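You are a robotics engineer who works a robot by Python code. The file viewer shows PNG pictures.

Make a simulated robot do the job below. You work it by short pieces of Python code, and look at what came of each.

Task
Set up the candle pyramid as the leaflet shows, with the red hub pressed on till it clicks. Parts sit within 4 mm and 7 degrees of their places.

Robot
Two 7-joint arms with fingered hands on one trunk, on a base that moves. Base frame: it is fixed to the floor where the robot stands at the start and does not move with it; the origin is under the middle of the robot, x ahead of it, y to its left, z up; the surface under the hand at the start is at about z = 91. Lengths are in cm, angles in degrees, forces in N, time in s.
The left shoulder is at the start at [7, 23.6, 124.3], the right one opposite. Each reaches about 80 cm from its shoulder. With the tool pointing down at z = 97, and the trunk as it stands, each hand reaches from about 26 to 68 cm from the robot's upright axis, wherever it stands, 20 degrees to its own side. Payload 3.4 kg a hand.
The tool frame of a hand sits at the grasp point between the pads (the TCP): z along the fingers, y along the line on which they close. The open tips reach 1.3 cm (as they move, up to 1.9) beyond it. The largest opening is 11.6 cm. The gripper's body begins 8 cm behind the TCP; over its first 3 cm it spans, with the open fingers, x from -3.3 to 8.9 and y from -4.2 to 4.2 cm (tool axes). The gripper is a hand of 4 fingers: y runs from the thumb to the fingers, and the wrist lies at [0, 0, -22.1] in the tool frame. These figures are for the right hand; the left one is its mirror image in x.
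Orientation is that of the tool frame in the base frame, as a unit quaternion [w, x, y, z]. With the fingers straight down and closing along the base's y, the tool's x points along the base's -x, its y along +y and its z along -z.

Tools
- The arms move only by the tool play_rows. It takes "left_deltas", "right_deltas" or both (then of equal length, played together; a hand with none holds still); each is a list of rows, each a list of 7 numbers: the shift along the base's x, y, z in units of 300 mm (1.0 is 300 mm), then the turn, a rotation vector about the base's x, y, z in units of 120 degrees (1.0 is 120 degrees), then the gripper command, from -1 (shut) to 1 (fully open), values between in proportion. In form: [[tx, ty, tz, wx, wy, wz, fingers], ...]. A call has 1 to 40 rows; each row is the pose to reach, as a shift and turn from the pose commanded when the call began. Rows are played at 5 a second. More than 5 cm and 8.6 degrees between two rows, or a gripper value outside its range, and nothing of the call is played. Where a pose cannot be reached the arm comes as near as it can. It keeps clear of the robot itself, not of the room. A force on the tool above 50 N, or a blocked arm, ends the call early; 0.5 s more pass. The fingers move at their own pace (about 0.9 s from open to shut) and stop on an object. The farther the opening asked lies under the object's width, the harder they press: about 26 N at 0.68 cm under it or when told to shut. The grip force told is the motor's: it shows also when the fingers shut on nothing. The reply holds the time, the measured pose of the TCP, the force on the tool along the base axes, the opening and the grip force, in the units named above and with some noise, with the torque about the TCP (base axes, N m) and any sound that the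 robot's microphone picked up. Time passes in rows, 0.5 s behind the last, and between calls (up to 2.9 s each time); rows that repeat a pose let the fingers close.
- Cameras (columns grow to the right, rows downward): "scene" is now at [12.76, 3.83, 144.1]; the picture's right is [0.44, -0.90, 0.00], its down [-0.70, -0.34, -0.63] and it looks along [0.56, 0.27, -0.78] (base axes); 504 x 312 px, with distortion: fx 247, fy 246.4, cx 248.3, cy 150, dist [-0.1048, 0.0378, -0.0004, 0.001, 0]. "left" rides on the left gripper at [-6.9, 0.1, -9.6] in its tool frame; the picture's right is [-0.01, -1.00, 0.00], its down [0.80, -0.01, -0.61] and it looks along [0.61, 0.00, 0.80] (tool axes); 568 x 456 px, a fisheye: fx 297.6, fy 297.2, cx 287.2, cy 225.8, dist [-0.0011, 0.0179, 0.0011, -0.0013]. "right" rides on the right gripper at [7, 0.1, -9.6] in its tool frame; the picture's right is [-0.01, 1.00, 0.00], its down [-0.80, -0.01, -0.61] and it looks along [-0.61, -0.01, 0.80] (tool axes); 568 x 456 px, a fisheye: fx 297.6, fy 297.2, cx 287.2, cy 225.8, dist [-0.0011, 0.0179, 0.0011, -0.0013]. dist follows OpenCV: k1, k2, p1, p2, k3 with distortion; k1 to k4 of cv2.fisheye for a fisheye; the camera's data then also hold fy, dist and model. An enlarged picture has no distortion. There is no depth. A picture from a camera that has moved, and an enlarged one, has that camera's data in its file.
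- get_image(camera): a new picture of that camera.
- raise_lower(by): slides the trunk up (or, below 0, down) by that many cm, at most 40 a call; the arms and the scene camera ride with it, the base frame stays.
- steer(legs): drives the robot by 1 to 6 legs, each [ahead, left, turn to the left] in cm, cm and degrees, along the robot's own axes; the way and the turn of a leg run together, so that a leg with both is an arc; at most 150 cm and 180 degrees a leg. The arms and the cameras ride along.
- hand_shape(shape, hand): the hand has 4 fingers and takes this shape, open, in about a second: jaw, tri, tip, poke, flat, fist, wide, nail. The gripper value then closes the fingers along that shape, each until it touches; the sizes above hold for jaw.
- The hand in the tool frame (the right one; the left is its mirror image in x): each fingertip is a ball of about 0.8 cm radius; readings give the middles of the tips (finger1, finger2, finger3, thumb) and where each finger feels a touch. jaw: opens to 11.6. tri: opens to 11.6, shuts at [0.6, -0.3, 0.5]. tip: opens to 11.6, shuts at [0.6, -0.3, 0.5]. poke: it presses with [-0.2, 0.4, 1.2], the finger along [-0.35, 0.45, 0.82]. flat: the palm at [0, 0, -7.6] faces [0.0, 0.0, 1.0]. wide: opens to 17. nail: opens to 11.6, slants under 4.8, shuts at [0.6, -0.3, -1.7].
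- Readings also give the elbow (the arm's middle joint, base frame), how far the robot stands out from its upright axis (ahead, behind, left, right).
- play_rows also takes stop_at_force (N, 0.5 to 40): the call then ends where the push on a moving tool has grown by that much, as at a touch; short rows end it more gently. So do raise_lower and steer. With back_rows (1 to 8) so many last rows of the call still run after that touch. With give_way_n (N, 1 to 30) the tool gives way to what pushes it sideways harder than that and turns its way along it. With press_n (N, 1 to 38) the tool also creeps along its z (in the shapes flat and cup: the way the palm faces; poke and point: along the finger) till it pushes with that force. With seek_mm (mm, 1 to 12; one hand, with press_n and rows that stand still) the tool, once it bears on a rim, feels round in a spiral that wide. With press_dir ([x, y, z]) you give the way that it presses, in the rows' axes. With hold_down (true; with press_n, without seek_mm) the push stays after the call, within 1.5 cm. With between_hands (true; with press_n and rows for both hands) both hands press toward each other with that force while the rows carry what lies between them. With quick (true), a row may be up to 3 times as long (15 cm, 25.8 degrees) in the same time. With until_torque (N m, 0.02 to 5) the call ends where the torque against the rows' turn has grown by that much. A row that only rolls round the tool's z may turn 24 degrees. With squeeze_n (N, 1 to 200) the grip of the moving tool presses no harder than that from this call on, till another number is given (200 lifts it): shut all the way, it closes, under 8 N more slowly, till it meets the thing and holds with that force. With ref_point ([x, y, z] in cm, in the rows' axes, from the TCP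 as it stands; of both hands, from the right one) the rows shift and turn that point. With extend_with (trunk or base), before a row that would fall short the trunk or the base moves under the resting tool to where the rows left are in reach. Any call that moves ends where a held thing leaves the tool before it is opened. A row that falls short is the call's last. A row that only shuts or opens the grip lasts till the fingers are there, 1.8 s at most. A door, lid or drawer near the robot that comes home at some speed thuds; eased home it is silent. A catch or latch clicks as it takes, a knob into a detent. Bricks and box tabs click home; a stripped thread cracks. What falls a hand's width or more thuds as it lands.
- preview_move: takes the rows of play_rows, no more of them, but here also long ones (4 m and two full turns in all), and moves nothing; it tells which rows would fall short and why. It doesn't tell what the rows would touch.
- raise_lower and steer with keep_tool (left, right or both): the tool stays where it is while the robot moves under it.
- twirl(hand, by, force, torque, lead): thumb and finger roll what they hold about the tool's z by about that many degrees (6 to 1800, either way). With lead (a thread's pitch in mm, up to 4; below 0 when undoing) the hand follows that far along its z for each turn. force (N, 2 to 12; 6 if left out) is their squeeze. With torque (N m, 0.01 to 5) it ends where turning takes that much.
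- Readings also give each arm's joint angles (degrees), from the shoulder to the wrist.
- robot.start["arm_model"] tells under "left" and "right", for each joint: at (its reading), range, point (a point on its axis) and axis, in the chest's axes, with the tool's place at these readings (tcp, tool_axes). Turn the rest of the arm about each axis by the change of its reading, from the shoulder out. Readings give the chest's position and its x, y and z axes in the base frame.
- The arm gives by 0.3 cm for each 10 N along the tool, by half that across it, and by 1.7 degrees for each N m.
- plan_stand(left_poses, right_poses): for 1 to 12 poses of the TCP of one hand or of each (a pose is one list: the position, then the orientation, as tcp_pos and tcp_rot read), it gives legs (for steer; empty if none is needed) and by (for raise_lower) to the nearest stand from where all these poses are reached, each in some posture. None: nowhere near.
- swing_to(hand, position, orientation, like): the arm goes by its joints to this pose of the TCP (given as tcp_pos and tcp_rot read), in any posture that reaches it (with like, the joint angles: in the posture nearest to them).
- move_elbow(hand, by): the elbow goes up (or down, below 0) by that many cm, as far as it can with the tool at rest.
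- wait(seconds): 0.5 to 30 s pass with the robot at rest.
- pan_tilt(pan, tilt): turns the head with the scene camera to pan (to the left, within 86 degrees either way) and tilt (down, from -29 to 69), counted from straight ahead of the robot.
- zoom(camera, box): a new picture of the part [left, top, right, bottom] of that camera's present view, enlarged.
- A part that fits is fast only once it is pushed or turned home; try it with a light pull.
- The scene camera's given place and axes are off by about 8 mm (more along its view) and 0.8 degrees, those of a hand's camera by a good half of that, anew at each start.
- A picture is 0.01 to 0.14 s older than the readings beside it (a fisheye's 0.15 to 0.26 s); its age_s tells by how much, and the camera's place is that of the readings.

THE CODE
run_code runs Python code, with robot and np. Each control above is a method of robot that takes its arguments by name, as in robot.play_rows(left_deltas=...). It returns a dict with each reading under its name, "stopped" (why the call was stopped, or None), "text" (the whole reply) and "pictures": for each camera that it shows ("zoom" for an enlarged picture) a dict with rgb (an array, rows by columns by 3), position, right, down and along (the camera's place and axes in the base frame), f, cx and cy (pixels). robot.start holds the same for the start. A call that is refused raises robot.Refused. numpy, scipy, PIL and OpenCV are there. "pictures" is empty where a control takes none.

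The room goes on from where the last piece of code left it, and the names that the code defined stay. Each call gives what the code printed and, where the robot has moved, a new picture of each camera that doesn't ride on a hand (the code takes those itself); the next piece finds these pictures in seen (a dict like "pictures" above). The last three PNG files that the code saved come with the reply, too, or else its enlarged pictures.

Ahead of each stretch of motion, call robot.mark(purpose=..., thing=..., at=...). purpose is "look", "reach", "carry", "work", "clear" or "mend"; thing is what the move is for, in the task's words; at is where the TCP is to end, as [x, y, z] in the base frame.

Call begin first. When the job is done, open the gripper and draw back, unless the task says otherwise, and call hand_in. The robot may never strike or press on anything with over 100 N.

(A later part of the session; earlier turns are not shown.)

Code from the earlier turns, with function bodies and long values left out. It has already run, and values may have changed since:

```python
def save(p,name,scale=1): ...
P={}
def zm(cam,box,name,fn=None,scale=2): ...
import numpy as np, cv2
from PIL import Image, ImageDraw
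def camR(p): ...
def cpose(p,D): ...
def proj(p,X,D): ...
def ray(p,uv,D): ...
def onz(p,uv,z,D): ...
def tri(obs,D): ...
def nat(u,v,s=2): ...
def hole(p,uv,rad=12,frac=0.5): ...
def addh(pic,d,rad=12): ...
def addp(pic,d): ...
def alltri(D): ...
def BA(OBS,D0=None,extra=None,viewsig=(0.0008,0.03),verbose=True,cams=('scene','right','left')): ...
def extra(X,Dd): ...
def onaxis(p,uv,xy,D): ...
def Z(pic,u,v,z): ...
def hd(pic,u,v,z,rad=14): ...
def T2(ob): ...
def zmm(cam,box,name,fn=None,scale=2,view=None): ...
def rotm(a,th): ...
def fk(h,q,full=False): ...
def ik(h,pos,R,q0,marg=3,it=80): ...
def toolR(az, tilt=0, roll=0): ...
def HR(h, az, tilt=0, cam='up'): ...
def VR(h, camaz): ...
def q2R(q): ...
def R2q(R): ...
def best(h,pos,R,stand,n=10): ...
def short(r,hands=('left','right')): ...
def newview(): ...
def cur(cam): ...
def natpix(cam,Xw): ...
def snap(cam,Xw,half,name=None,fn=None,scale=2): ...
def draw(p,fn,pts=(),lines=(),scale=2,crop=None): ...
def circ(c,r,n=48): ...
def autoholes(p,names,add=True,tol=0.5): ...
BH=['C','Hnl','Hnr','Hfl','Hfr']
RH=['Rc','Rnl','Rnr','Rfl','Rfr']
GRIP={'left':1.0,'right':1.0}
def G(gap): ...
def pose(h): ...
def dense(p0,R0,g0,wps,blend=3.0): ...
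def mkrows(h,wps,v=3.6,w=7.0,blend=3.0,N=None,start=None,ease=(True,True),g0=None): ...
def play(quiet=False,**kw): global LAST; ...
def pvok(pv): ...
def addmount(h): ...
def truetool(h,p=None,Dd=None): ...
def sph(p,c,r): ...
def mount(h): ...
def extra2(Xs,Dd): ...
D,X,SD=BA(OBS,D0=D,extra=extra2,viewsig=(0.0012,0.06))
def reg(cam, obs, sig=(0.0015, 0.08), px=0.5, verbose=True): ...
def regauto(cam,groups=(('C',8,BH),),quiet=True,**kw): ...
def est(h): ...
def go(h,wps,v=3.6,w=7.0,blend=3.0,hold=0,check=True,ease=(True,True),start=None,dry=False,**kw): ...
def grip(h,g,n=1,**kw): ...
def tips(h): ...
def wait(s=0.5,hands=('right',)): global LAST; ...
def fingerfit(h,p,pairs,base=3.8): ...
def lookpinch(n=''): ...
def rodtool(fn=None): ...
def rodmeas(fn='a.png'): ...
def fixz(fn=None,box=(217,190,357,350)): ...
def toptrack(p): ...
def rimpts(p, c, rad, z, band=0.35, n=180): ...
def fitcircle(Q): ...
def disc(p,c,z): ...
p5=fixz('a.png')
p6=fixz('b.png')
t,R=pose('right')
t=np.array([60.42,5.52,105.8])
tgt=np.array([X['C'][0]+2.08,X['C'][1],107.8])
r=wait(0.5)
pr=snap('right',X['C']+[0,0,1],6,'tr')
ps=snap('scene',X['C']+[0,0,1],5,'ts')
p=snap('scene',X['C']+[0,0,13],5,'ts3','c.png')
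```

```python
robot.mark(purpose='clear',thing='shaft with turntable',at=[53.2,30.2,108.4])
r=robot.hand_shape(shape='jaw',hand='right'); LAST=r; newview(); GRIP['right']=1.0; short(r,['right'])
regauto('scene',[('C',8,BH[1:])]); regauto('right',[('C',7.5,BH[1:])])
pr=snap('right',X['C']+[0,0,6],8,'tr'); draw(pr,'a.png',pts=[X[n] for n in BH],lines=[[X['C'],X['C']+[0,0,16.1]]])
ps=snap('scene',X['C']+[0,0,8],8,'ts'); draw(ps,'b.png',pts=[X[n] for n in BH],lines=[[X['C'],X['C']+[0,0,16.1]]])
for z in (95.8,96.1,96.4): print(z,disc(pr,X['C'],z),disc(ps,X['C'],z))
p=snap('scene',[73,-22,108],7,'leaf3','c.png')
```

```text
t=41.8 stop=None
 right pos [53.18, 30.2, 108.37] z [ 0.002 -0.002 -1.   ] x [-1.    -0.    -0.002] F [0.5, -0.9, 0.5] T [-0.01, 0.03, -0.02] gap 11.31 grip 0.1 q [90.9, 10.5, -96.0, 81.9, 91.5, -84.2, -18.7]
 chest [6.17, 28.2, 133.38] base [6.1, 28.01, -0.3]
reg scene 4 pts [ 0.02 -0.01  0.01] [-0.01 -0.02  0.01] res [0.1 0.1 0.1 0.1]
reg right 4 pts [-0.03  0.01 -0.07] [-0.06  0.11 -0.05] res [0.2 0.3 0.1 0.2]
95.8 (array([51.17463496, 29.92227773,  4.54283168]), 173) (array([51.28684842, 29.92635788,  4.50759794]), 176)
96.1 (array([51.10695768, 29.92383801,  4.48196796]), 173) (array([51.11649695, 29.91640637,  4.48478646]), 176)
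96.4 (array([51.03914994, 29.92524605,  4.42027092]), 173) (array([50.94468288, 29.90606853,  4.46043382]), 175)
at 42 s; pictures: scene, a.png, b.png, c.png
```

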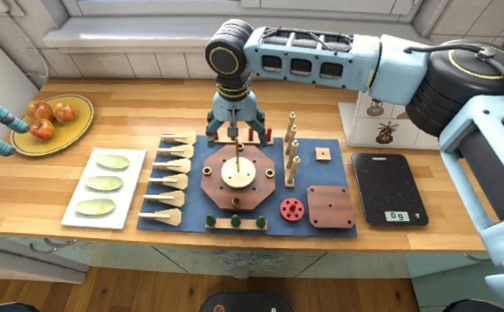

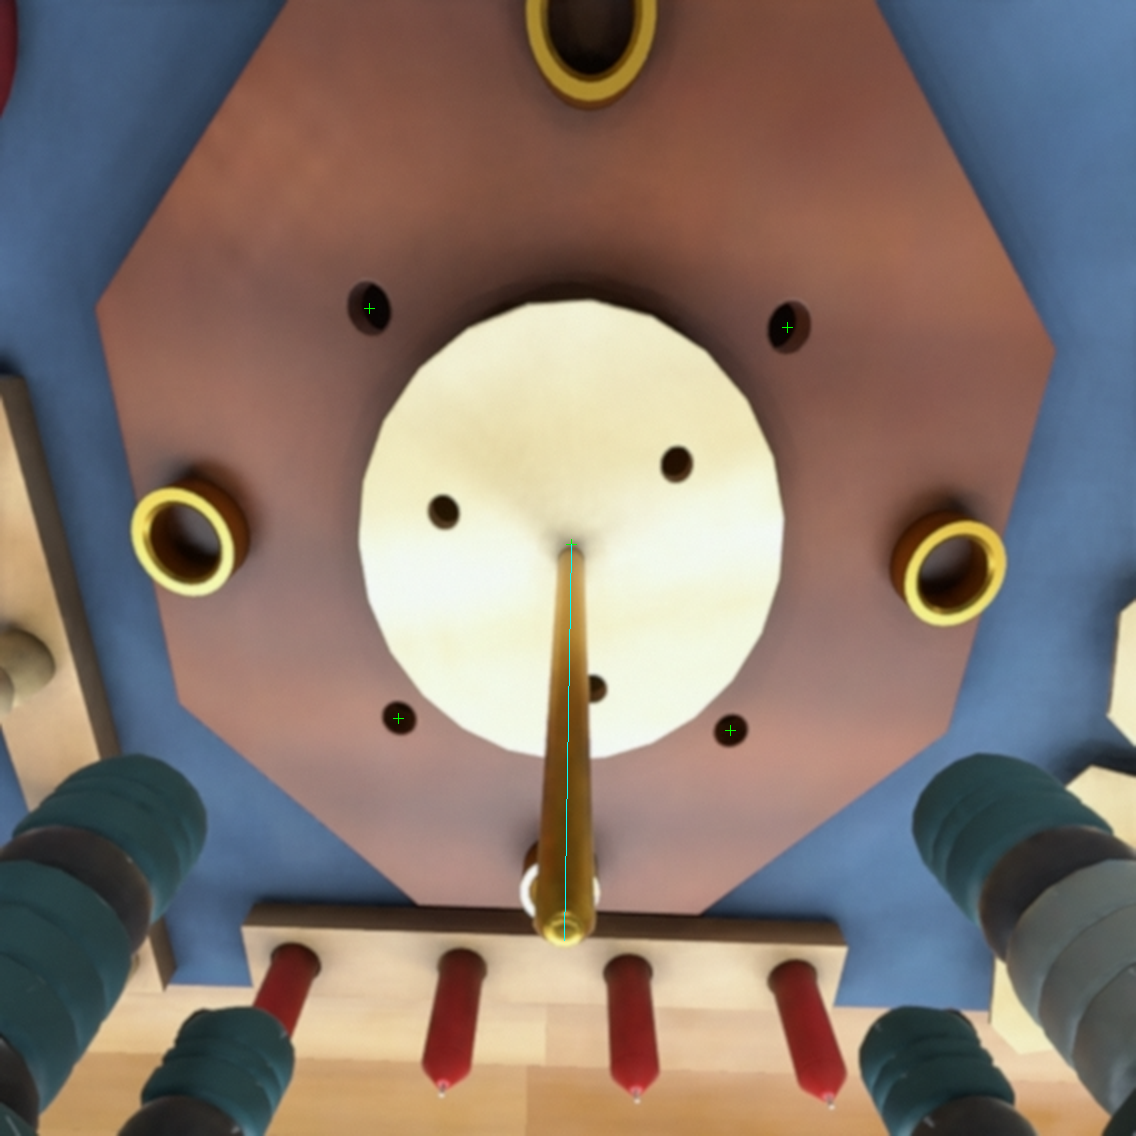

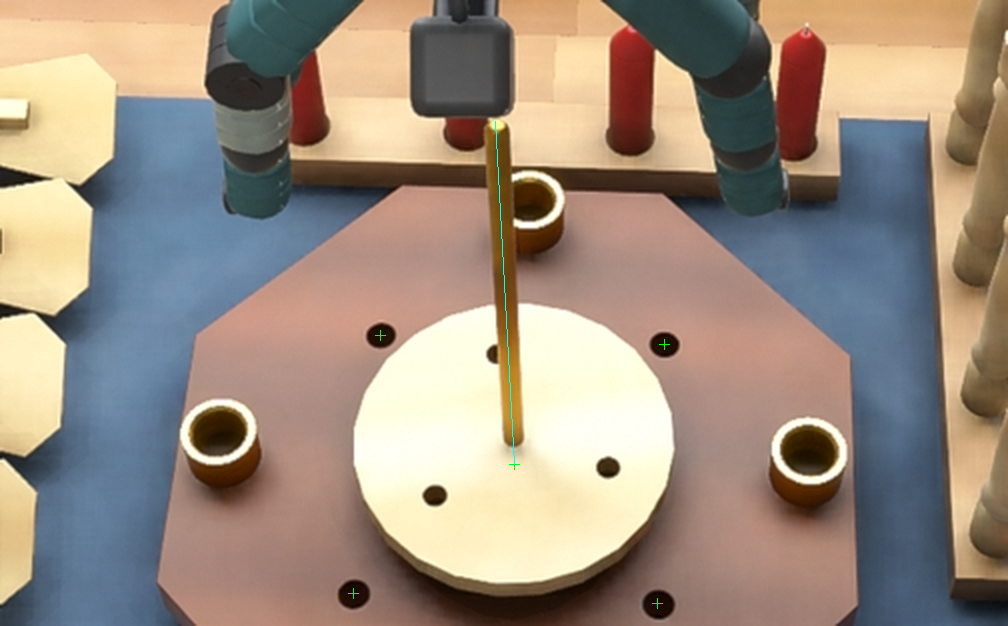

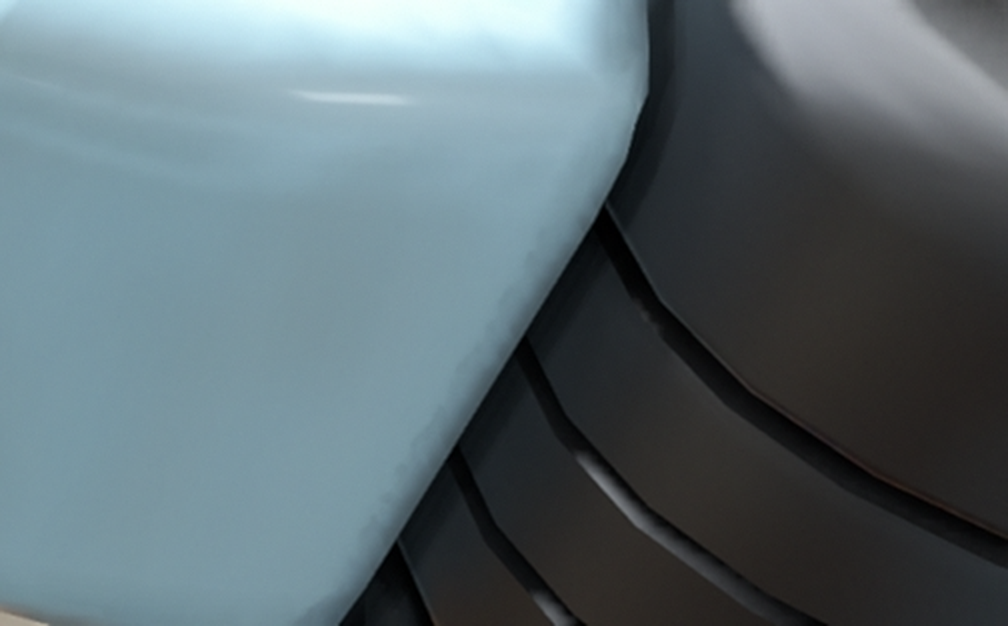

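```python
PINCH={('right','n'):np.array([1.93,0,0.42]),('right','f'):np.array([-1.87,0,0.42]),('left','n'):np.array([-1.9,0,0.42]),('left','f'):np.array([1.9,0,0.42])}
def pp(h,pair,R,pt): return np.array(pt,float)-R@PINCH[h,pair]
def both(wl,wr,vl=3.6,vr=3.6,blend=3.0,hold=0,dry=False,**kw):
    a=mkrows('left',wl,vl,blend=blend,start=est('left')); b=mkrows('right',wr,vr,blend=blend,start=est('right')); N=max(len(a),len(b))
    a=mkrows('left',wl,vl,blend=blend,start=est('left'),N=N); b=mkrows('right',wr,vr,blend=blend,start=est('right'),N=N)
    a+=[a[-1]]*hold; b+=[b[-1]]*hold
    pv=robot.preview_move(left_deltas=a,right_deltas=b)
    if dry or not pvok(pv): print(N,pv['text']); return None
    return play(left_deltas=a,right_deltas=b,**kw)
RL=HR('left',90,30,'down')
R1=HR('right',252,8,'down')
t,R=est('right')
wl=[([51,54,105],RL,1.0)]
wr=[(t+[-4,0,4.5],R,None),(pp('right','f',R1,[X['G3'][0],X['G3'][1],106]),R1,G(3.2)),(pp('right','f',R1,[X['G3'][0],X['G3'][1],101]),None,None)]
both(wl,wr,dry=True)
for az in (252,132,12):
    Rr=HR('right',az,8,'down')
    for pt in ([38,30,97],[51.1+2.85*np.cos(np.radians(az)),29.9+2.85*np.sin(np.radians(az)),102]):
        print(az,pt,best('right',pp('right','f',Rr,pt),Rr,(6.2,28.1,133.3)))
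```

```text
16 every row is in reach
left fingertips at the last pose, as now bent (base frame): [[44.1, 55.3, 103.6], [44.1, 52.0, 105.5], [57.3, 52.0, 105.5], [57.3, 55.3, 103.6]]
right fingertips at the last pose, as now bent (base frame): [[30.8, 22.7, 100.3], [32.0, 26.2, 100.8], [43.4, 22.5, 100.8], [42.7, 18.8, 100.3]]
252 [38, 30, 97] (np.float64(16.253422425371127), array([ 105.91969484,    8.33964672, -130.74657757,  118.38697061,
         80.25079189,  -42.64999789,  -52.09826353]))
252 [np.float64(50.2193015660314), np.float64(27.18948892855881), 102] (np.float64(42.868185894437815), array([  86.58619579,   26.53951678, -102.46860066,  101.13181411,
         83.7399973 ,  -69.03387335,  -86.28110038]))
132 [38, 30, 97] (np.float64(25.435711190265735), array([  85.26018195,    2.43571119, -112.34025476,  106.36453233,
       -104.79705241,   77.23950386, -114.17202861]))
132 [np.float64(49.19297777187725), np.float64(32.01796275261057), 102] (np.float64(24.84545434019384), array([  82.13350766,    1.84545434,  -98.29934155,   84.97607295,
       -102.96457586,   86.40155679, -137.10305448]))
12 [38, 30, 97] (np.float64(8.900461509017447), array([ 65.99121393,  12.60424964, -91.54680293,  96.93024527,
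        73.6615478 , -88.70555478, 163.09953849]))
12 [np.float64(53.88772066209135), np.float64(30.49254831883061), 102] (np.float64(20.909679760094896), array([ 76.48449023,  -2.09032024, -86.39241161,  53.48889347,
       -97.72628795,  91.18318321, -46.46816963]))
at 42 s; pictures: scene
```

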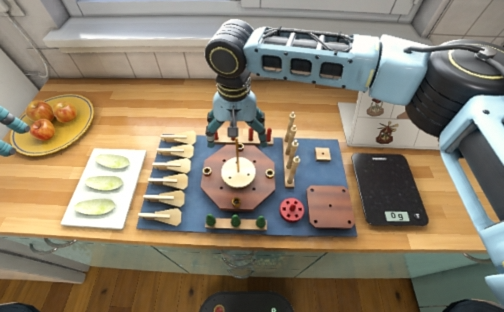

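```python
robot.mark(purpose='reach',thing='tree 1',at=pp('right','f',R1,[X['G3'][0],X['G3'][1],97]).round(1).tolist())
r=both(wl,wr,hold=1)
regauto('scene',[('C',8,BH[1:]),('Rc',7,RH)]); regauto('right',[('Rc',7,RH),('C',8,BH[1:])]); regauto('left',[('C',8,BH[1:])],quiet=False)
save(cur('left'),'a.png',1.5); save(cur('right'),'b.png',1.5)
p=snap('left',X['G2']-[0,0,2],6,'l_tr'); draw(p,'c.png',pts=[X['G1'],X['G2'],X['G3']])
```

```text
t=46.5 stop=None
 left pos [50.67, 53.82, 104.98] z [ 0.002 -0.499 -0.867] x [ 0.002 -0.867  0.499] F [-0.4, 0.1, 0.5] T [0.04, 0.02, 0.0] gap 11.6 grip 0.0 q [-50.3, 123.3, 21.4, 102.3, -35.6, 46.0, 2.6]
 right pos [37.05, 22.6, 101.08] z [ 0.043  0.13  -0.991] x [-0.305 -0.942 -0.137] F [0.5, -0.3, 0.1] T [-0.01, 0.01, -0.02] gap 3.21 grip 0.1 q [84.6, 37.4, -106.9, 131.0, 69.6, -70.6, -65.1]
 extra: left joints allow a turn about the tool's z of: [180.0, -200.0] | right joints allow a turn about the tool's z of: [270.0, -110.0]
 chest [6.34, 28.0, 133.27] base [6.1, 28.01, -0.3]
reg scene 7 pts [ 0.03 -0.01  0.03] [-0.01 -0.02  0.03] res [0.1 0.3 0.1 0.1 0.3 0.1 0.3]
reg right 2 pts [ 0.02  0.01 -0.03] [-0.04 -0.   -0.08] res [0.2 0.3]
   l25_C Hnl err [-0.05  0.03] dia 0.84 
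   l25_C Hnr err [-0.92 -2.12] dia 2.62 REJ
   l25_C Hfl err [-0.03  0.07] dia 0.84 
   l25_C Hfr err [ 1.22 -2.52] dia 2.23 REJ
reg left 2 pts [-0.01  0.01  0.04] [0.03 0.01 0.08] res [0.4 0.4]
at 46 s; pictures: scene, a.png, b.png, c.png
```

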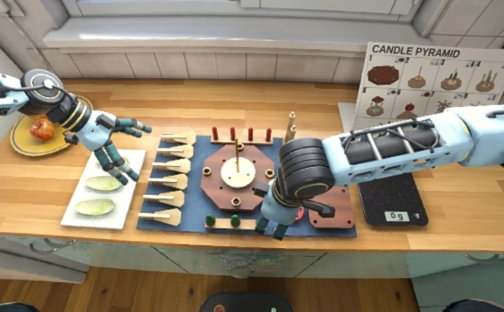

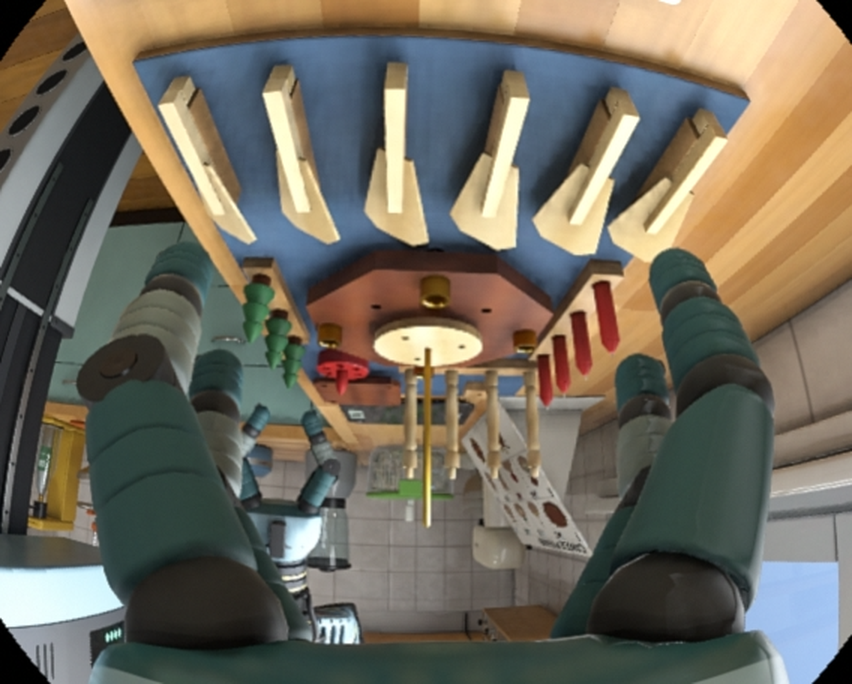

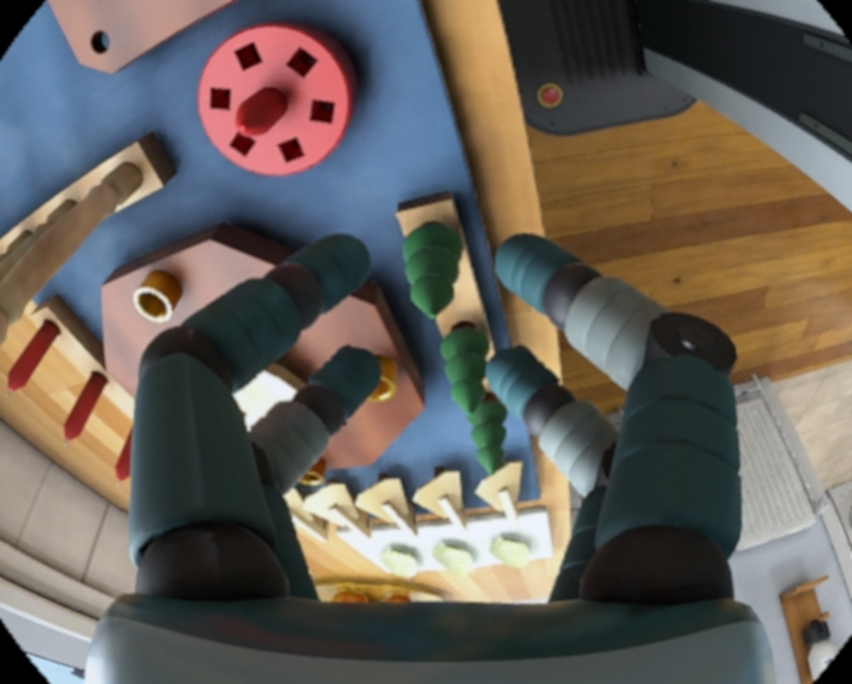

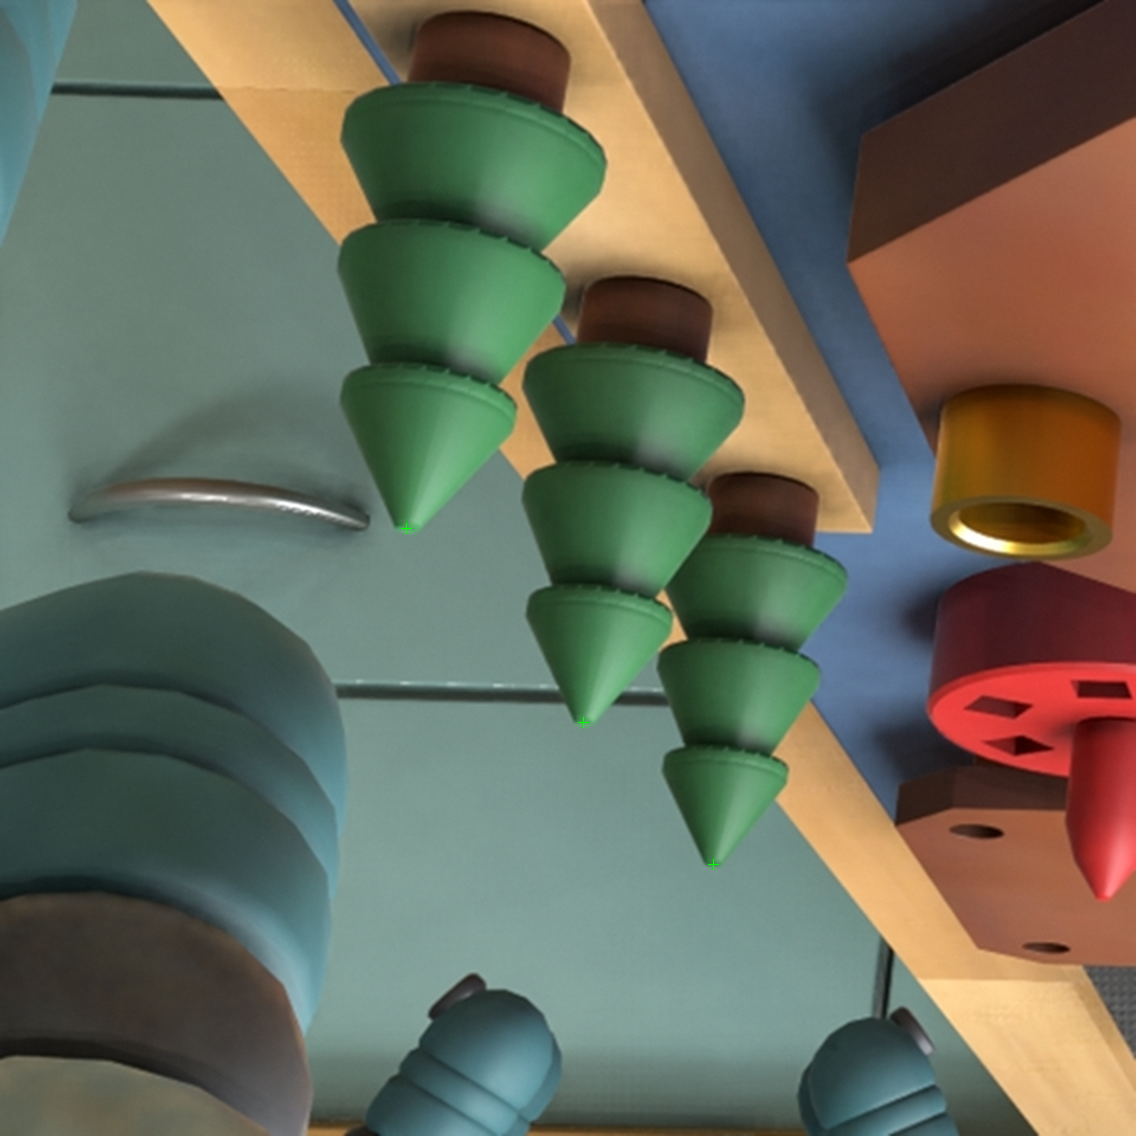

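```python
lib6=r'''
def rect(p,c,half,fn=None,px=1000,pts=(),lines=(),grid=True,nrm=None,hz=None):
    # picture warped onto the upright plane through c that faces the camera; returns the map from warped pixel to world
    R,t=cpose(p,D); c=np.array(c,float); n=(c-t) if nrm is None else np.array(nrm,float); n=np.array([n[0],n[1],0]); n/=np.linalg.norm(n); a=np.array([n[1],-n[0],0]); b=np.array([0,0,-1.])
    hz=hz or half; s=px/(2*max(half,hz)); W=int(2*half*s); H=int(2*hz*s)
    uu,vv=np.meshgrid((np.arange(W)-W/2)/s,(np.arange(H)-H/2)/s); Q=c+uu[...,None]*a+vv[...,None]*b
    uv=proj(p,Q,D).astype(np.float32); im=cv2.remap(np.asarray(p['rgb']).astype(np.uint8),uv[...,0],uv[...,1],cv2.INTER_CUBIC)
    def topx(Q):
        d=np.asarray(Q,float)-t; q=t+d*(((c-t)@n)/(d@n))[...,None] if d.ndim>1 else t+d*((c-t)@n)/(d@n)
        return np.stack([(q-c)@a*s+W/2,(q-c)@b*s+H/2],-1)
    m=dict(img=im,c=c,a=a,b=b,s=s,W=W,H=H,n=n,t=t,topx=topx,w=lambda u,v:c+(u-W/2)/s*a+(v-H/2)/s*b)
    if fn:
        I=Image.fromarray(im); d=ImageDraw.Draw(I)
        if grid:
            for z in np.arange(np.ceil(c[2]-hz),c[2]+hz,1.0):
                v=(c[2]-z)*s+H/2; d.line([0,v,25,v],fill=(255,255,0)); d.line([W/2-6,v,W/2+6,v],fill=(255,255,0)); d.text((28,v-5),'%d'%z,fill=(255,255,0))
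            for k in np.arange(-int(half),int(half)+1): d.line([W/2+k*s,0,W/2+k*s,15],fill=(255,255,0))
        for Q in pts:
            u,v=topx(Q); d.line([u-6,v,u+6,v],fill=(255,0,255)); d.line([u,v-6,u,v+6],fill=(255,0,255))
        for L in lines: d.line([tuple(x) for x in topx(np.array(L))],fill=(0,255,255))
        I.save(fn)
    return m
def top(p,c,half,fn=None,px=1000,pts=(),lines=()):
    # picture warped onto the level plane through c, seen from above with +x up and +y to the left
    c=np.array(c,float); s=px/(2*half); a=np.array([0,-1.,0]); b=np.array([-1.,0,0]); R,t=cpose(p,D)
    uu,vv=np.meshgrid((np.arange(px)-px/2)/s,(np.arange(px)-px/2)/s); Q=c+uu[...,None]*a+vv[...,None]*b
    uv=proj(p,Q,D).astype(np.float32); im=cv2.remap(np.asarray(p['rgb']).astype(np.uint8),uv[...,0],uv[...,1],cv2.INTER_CUBIC)
    def topx(Q):
        d=np.asarray(Q,float)-t; q=t+d*np.asarray((c[2]-t[2])/d[...,2])[...,None]
        return np.stack([(q-c)@a*s+px/2,(q-c)@b*s+px/2],-1)
    m=dict(img=im,c=c,s=s,topx=topx,w=lambda u,v:c+(u-px/2)/s*a+(v-px/2)/s*b)
    if fn:
        I=Image.fromarray(im); d=ImageDraw.Draw(I)
        for Q in pts:
            u,v=topx(Q); d.line([u-6,v,u+6,v],fill=(0,255,0)); d.line([u,v-6,u,v+6],fill=(0,255,0))
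        for L in lines: d.line([tuple(x) for x in topx(np.array(L))],fill=(0,255,255))
        I.save(fn)
    return m
'''
open('lib6.py','w').write(lib6); exec(lib6)
p=snap('left',X['G1']-[0,0,2.7],3.5,'l_g1'); m=rect(p,X['G1']-[0,0,2.7],3.2,'a.png',pts=[X['G1']]); print(m['s'])
p=snap('left',X['C']+[0,0,1],6,'l_disc'); m=rect(p,X['C']+[0,0,1],6,'b.png',hz=4,pts=[X[n] for n in BH])
p=snap('right',X['G3']-[0,0,2.7],4,'r_g3'); draw(p,'c.png',pts=[X['G3'],X['G2'],X['G1']],lines=[[X['G3'],X['G3']-[0,0,5.4]]])
```

```text
156.25
at 46 s; pictures: a.png, b.png, c.png
```

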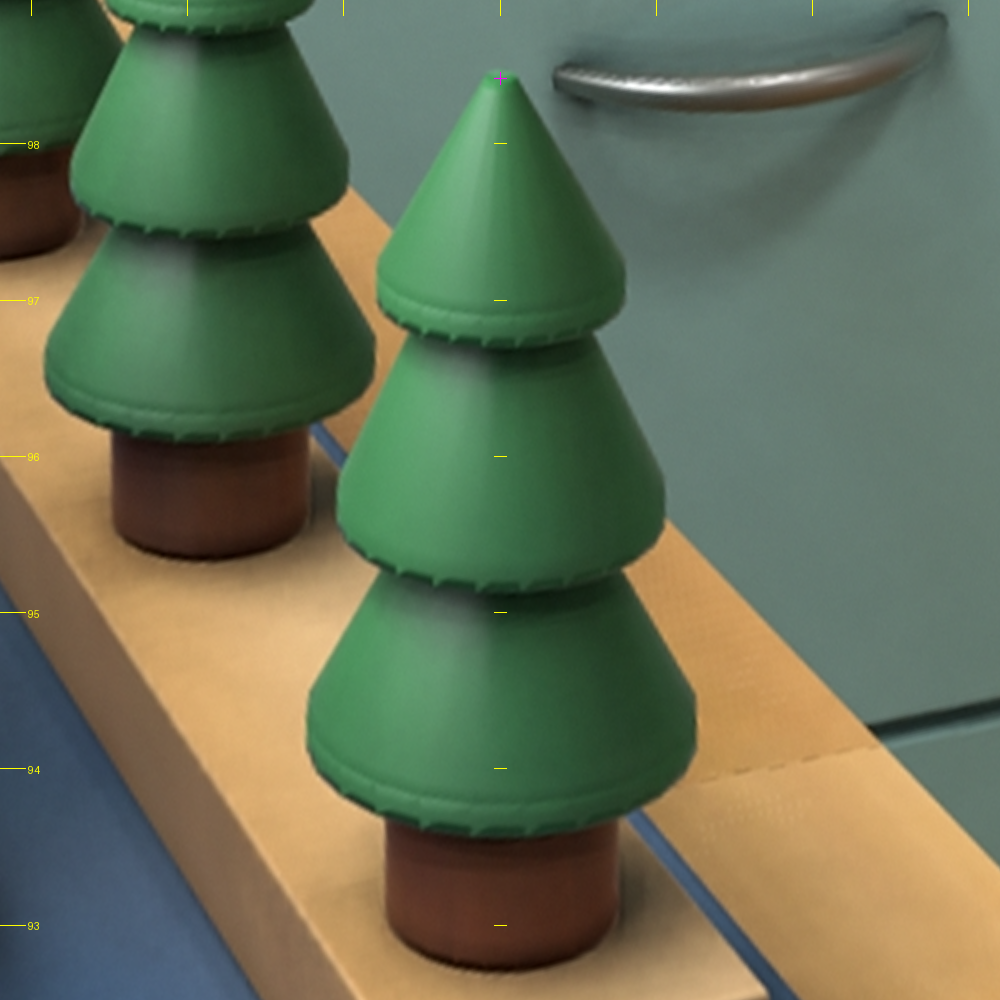

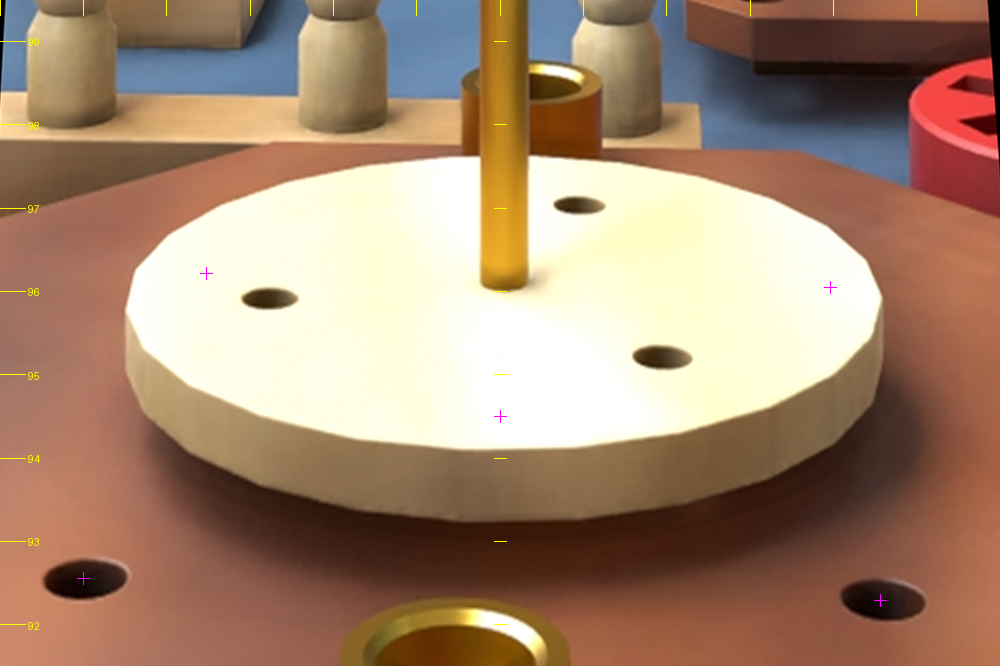

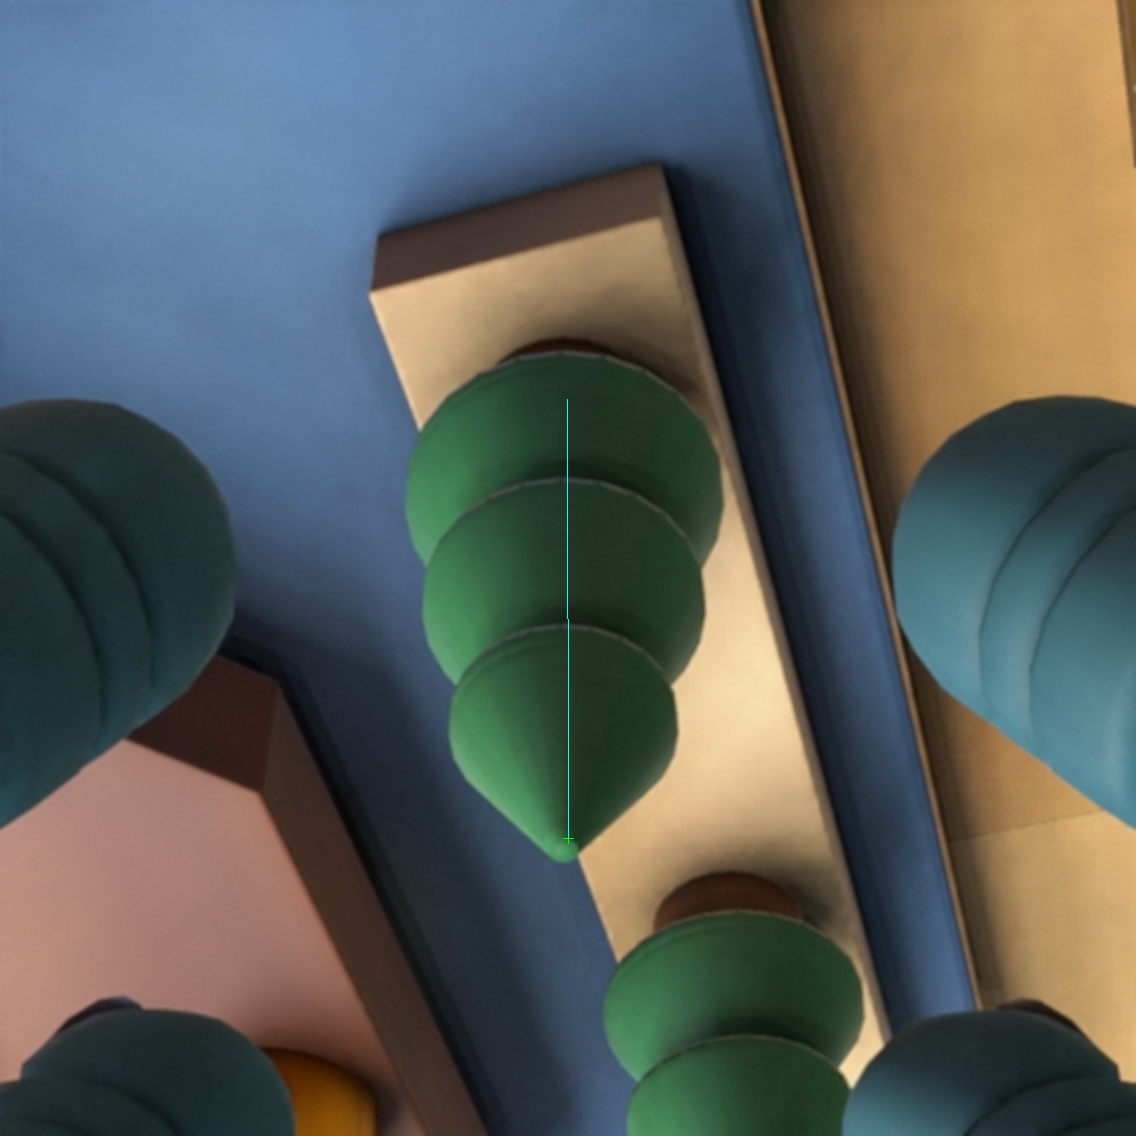

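```python
Q,e=tri([(P['r_g3'],nat(563,848)),(P['l_tr'],nat(713,862))],D); print('G3',Q.round(3),e,X['G3'].round(3))
ZD=96.11
def discholes(cams=('left','scene'),names=('T1','T2','T3'),upd=True):
    res={}
    for cam in cams:
        p=snap(cam,X['C']+[0,0,1.6],4.2,cam[0]+'_dh')
        for n in names:
            uv=proj(p,X[n],D); c=proj(p,circ(X[n],0.32),D); rr=np.abs(c-uv).max(); rad=int(rr*1.7+3)
            g=cv2.GaussianBlur(np.asarray(p['rgb'])[...,2].astype(float),(0,0),2); s=int(rr*1.2); u0,v0=int(uv[0]),int(uv[1]); w=g[v0-s:v0+s+1,u0-s:u0+s+1]; j=np.unravel_index(np.argmin(w),w.shape)
            q=holeb(p,(u0-s+j[1],v0-s+j[0]),rad)
            if q is None: continue
            Qs=np.array([onz(p,k,ZD,D) for k in p['_last']])[:,:2].astype(np.float32); dia=2*np.sqrt(cv2.contourArea(Qs)/np.pi)
            print('  ',cam,n,onz(p,q,ZD,D).round(3),'dia %.2f'%dia)
            if abs(dia-0.64)<0.08: res.setdefault(n,[]).append((p,q))
    for n,ob in res.items():
        if len(ob)>1:
            Q,e=tri(ob,D); print(n,Q.round(3),np.round(e,3),'az %.1f'%np.degrees(np.arctan2(*(Q-X['C'])[1::-1])))
            if upd: X[n]=Q
def holeb(p,uv,rad):
    q=dict(p); im=np.asarray(p['rgb']).copy(); im[...,0]=im[...,2]; im[...,1]=im[...,2]; q['rgb']=im
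    r=hole(q,uv,rad,0.62)
    if r is not None: r=hole(q,r,rad,0.62)
    p['_last']=q.get('_last'); return r
for n,(u,v) in dict(T1=(579,204),T2=(662,357),T3=(269,298)).items():
    w=m['w'](u,v); d=w-m['t']; X[n]=m['t']+d*(ZD-m['t'][2])/d[2]; print(n,X[n].round(2))
discholes()
```

```text
G3 [37.865 24.504 98.375] [0.020337358476323623, 0.020337358476320178] [37.823 24.423 98.382]
T1 [50.15 27.33 96.11]
T2 [49.31 32.09 96.11]
T3 [53.88 30.44 96.11]
   left T1 [50.162 27.337 96.11 ] dia 0.64
   left T2 [49.315 32.077 96.11 ] dia 0.66
   left T3 [53.887 30.426 96.11 ] dia 0.67
   scene T1 [50.144 27.268 96.11 ] dia 0.69
   scene T2 [49.304 32.051 96.11 ] dia 0.69
   scene T3 [54.249 30.204 96.11 ] dia 1.26
T1 [50.159 27.268 96.084] [0.001 0.001] az -110.3
T2 [49.312 32.052 96.099] [0.002 0.002] az 130.9
at 46 s; pictures: 246_zoom.png, 247_zoom.png
```

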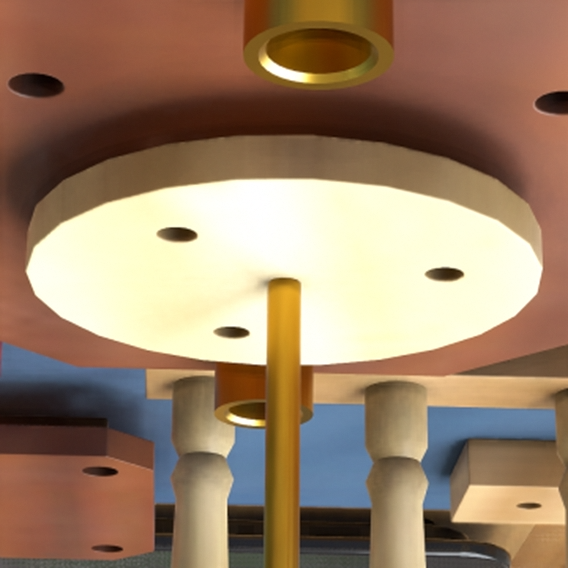

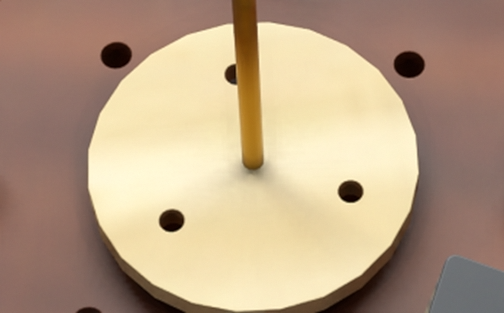

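```python
G3=onz(P['r_g3'],nat(563,848),98.40,D); print(G3); X['G3']=G3
tg=pp('right','f',R1,[G3[0],G3[1],96.72])
r=go('right',[(tg+[0,0,1.5],R1,G(2.9)),(tg,None,G(2.3))],v=1.8,blend=1,hold=1)
regauto('right',[('Rc',7,RH),('C',8,BH[1:])]); regauto('left',[('C',8,['Hnl','Hfl'])])
t,R=truetool('right'); print('tool',t.round(3),'target',tg.round(3))
p=snap('right',G3-[0,0,1.7],2.5,'tr'); draw(p,'a.png',pts=[G3],lines=[[G3,G3-[0,0,5.3]]]+[sph(p,c,0.8) for c in tips('right')])
p=snap('left',G3-[0,0,1.7],3.5,'tl'); m=rect(p,G3-[0,0,1.7],3.4,'b.png',pts=[G3],lines=[sph(p,c,0.8) for c in tips('right')])
```

```text
[37.87718271 24.47571879 98.4       ]
t=48.2 stop=None
 right pos [37.12, 22.53, 96.88] z [ 0.04   0.128 -0.991] x [-0.305 -0.943 -0.134] F [0.4, -0.1, -0.1] T [-0.02, -0.01, 0.01] gap 1.99 grip 0.1 q [79.7, 35.7, -110.6, 126.6, 63.2, -67.2, -65.2]
 extra: right joints allow a turn about the tool's z of: [310.0, -120.0]
 chest [6.35, 28.0, 133.27] base [6.1, 28.01, -0.3]
reg right 4 pts [ 0.09 -0.08 -0.09] [-0.1   0.07  0.09] res [0.4 0.5 0.8 0.2]
reg left 2 pts [-0.07 -0.04  0.05] [-0.05  0.1   0.11] res [0.4 0.6]
tool [37.252 22.672 96.855] target [37.287 22.659 96.876]
at 48 s; pictures: scene, a.png, b.png
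```

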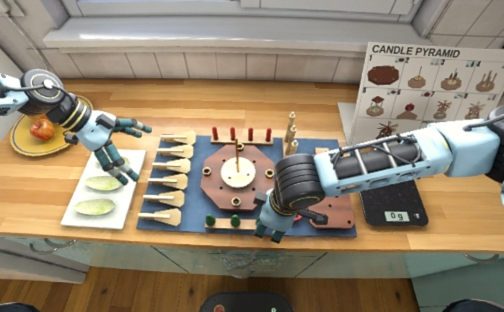

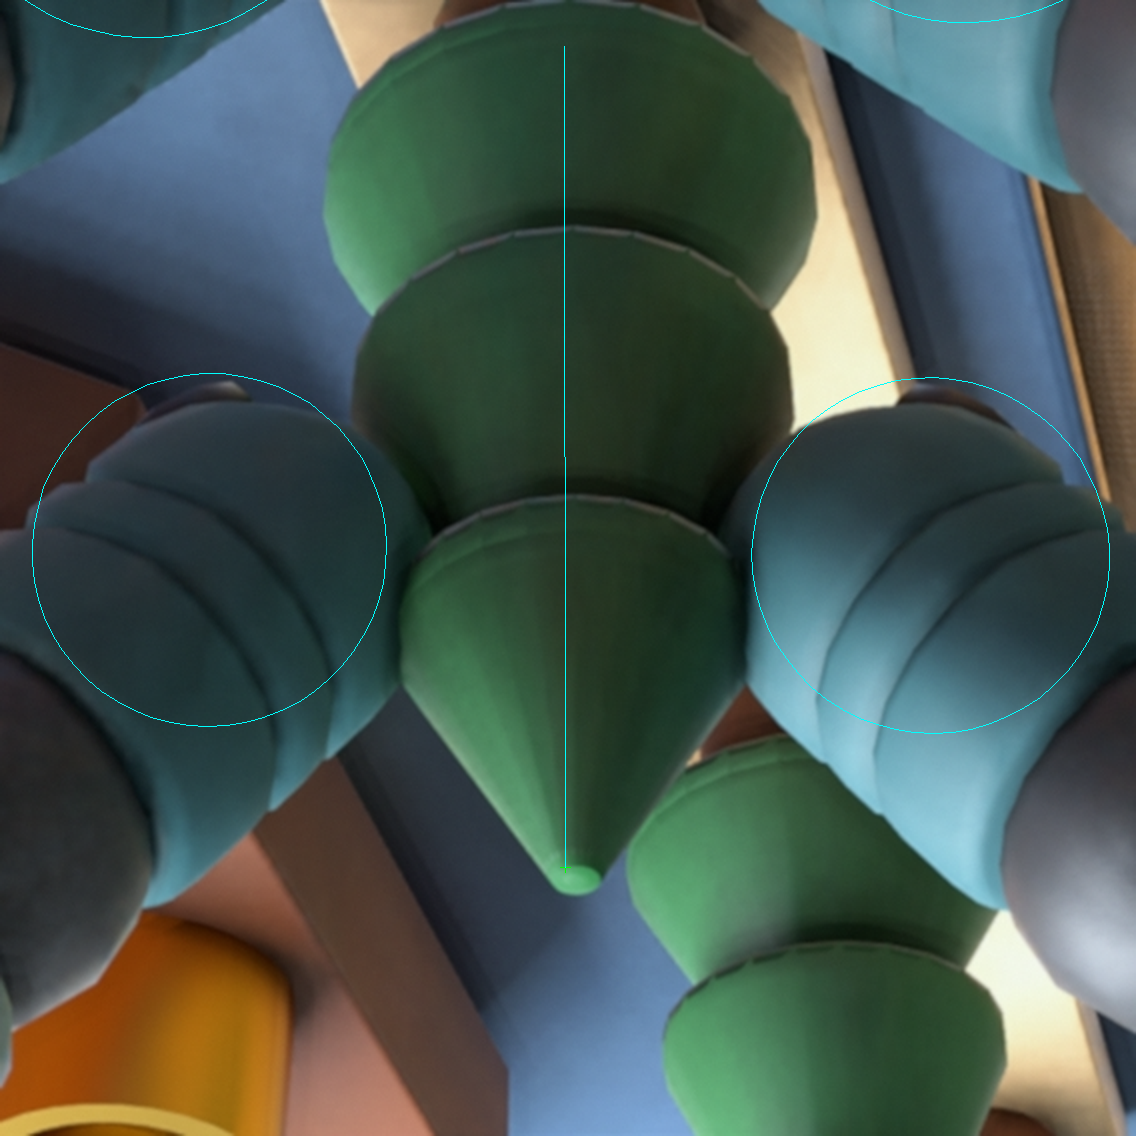

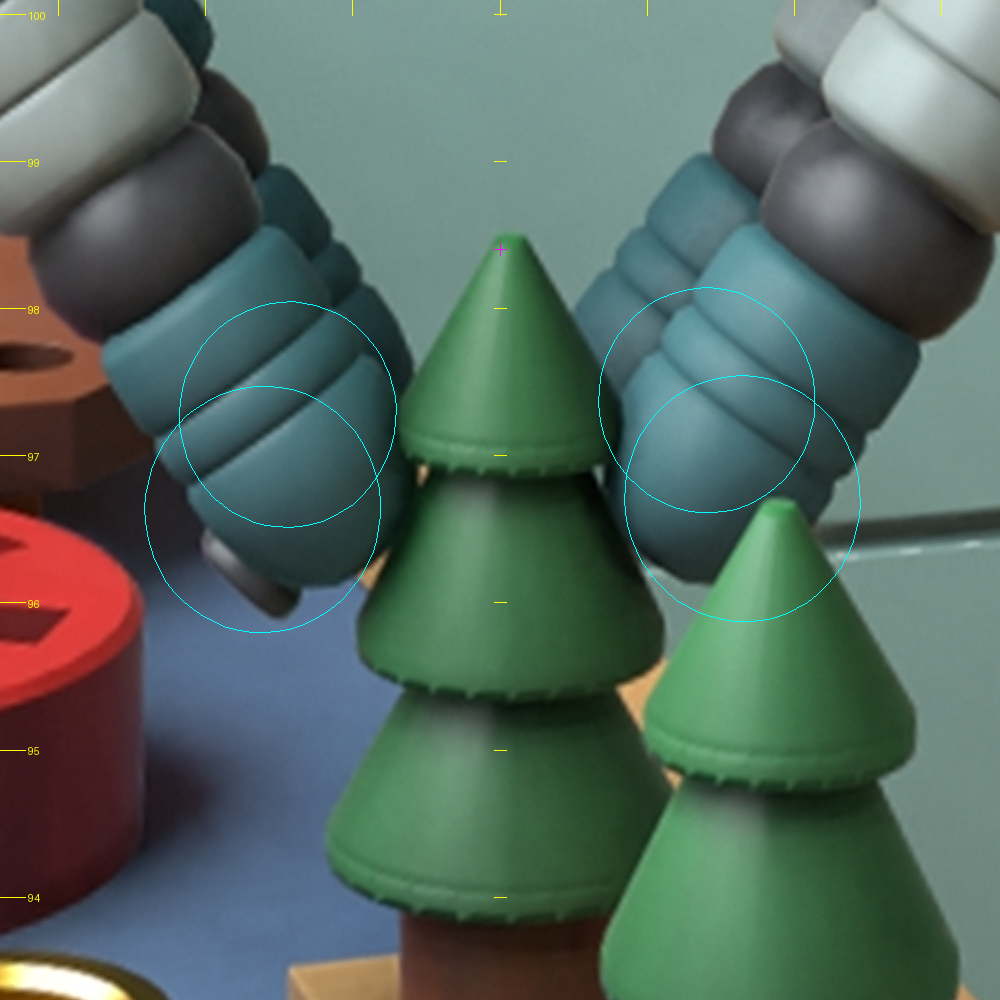

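```python
print(LAST['right_fingertips'],GRIP, cur('right')['age_s'],cur('left')['age_s'])
r=wait(0.5); print(r['right_fingertips'])
def lookG(Gp):
    regauto('right',[('Rc',7,RH),('C',8,BH[1:])]); regauto('left',[('C',8,['Hnl','Hfl'])])
    t,R=truetool('right'); print('tool',t.round(3))
    p=snap('right',Gp-[0,0,1.7],2.5,'tr'); draw(p,'a.png',pts=[Gp],lines=[[Gp,Gp-[0,0,5.3]]]+[sph(p,c,0.8) for c in tips('right')])
    p=snap('left',Gp-[0,0,1.7],3.5,'tl'); return rect(p,Gp-[0,0,1.7],3.4,'b.png',pts=[Gp],lines=[sph(p,c,0.8) for c in tips('right')])
m=lookG(G3)
```

```text
[[1.92, 1.49, 0.31], [-1.87, 1.61, 0.4], [-1.88, -1.65, 0.47], [1.82, -1.61, 0.4]] {'left': 1.0, 'right': -0.603448275862069} 0.231 0.166
t=48.7 stop=None
 right pos [37.12, 22.53, 96.89] z [ 0.04   0.128 -0.991] x [-0.305 -0.943 -0.134] F [-0.3, 0.7, -0.4] T [0.02, 0.02, 0.02] gap 2.3 grip 0.1 q [79.7, 35.7, -110.6, 126.6, 63.3, -67.2, -65.2]
 extra: left_mean force: [-0.03, 0.21, -0.22] | right_mean force: [0.05, 0.49, -0.09]
 chest [6.35, 28.0, 133.27] base [6.1, 28.01, -0.3]
[[1.86, 1.98, 0.41], [-1.8, 1.96, 0.49], [-1.97, -2.0, 0.5], [1.93, -1.87, 0.56]]
reg right 4 pts [ 0.08 -0.08 -0.08] [-0.09  0.07  0.09] res [0.4 0.5 0.7 0.2]
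reg left 2 pts [-0.07 -0.04  0.05] [-0.05  0.1   0.11] res [0.4 0.6]
tool [37.243 22.673 96.868]
at 49 s; pictures: scene, a.png, b.png
```

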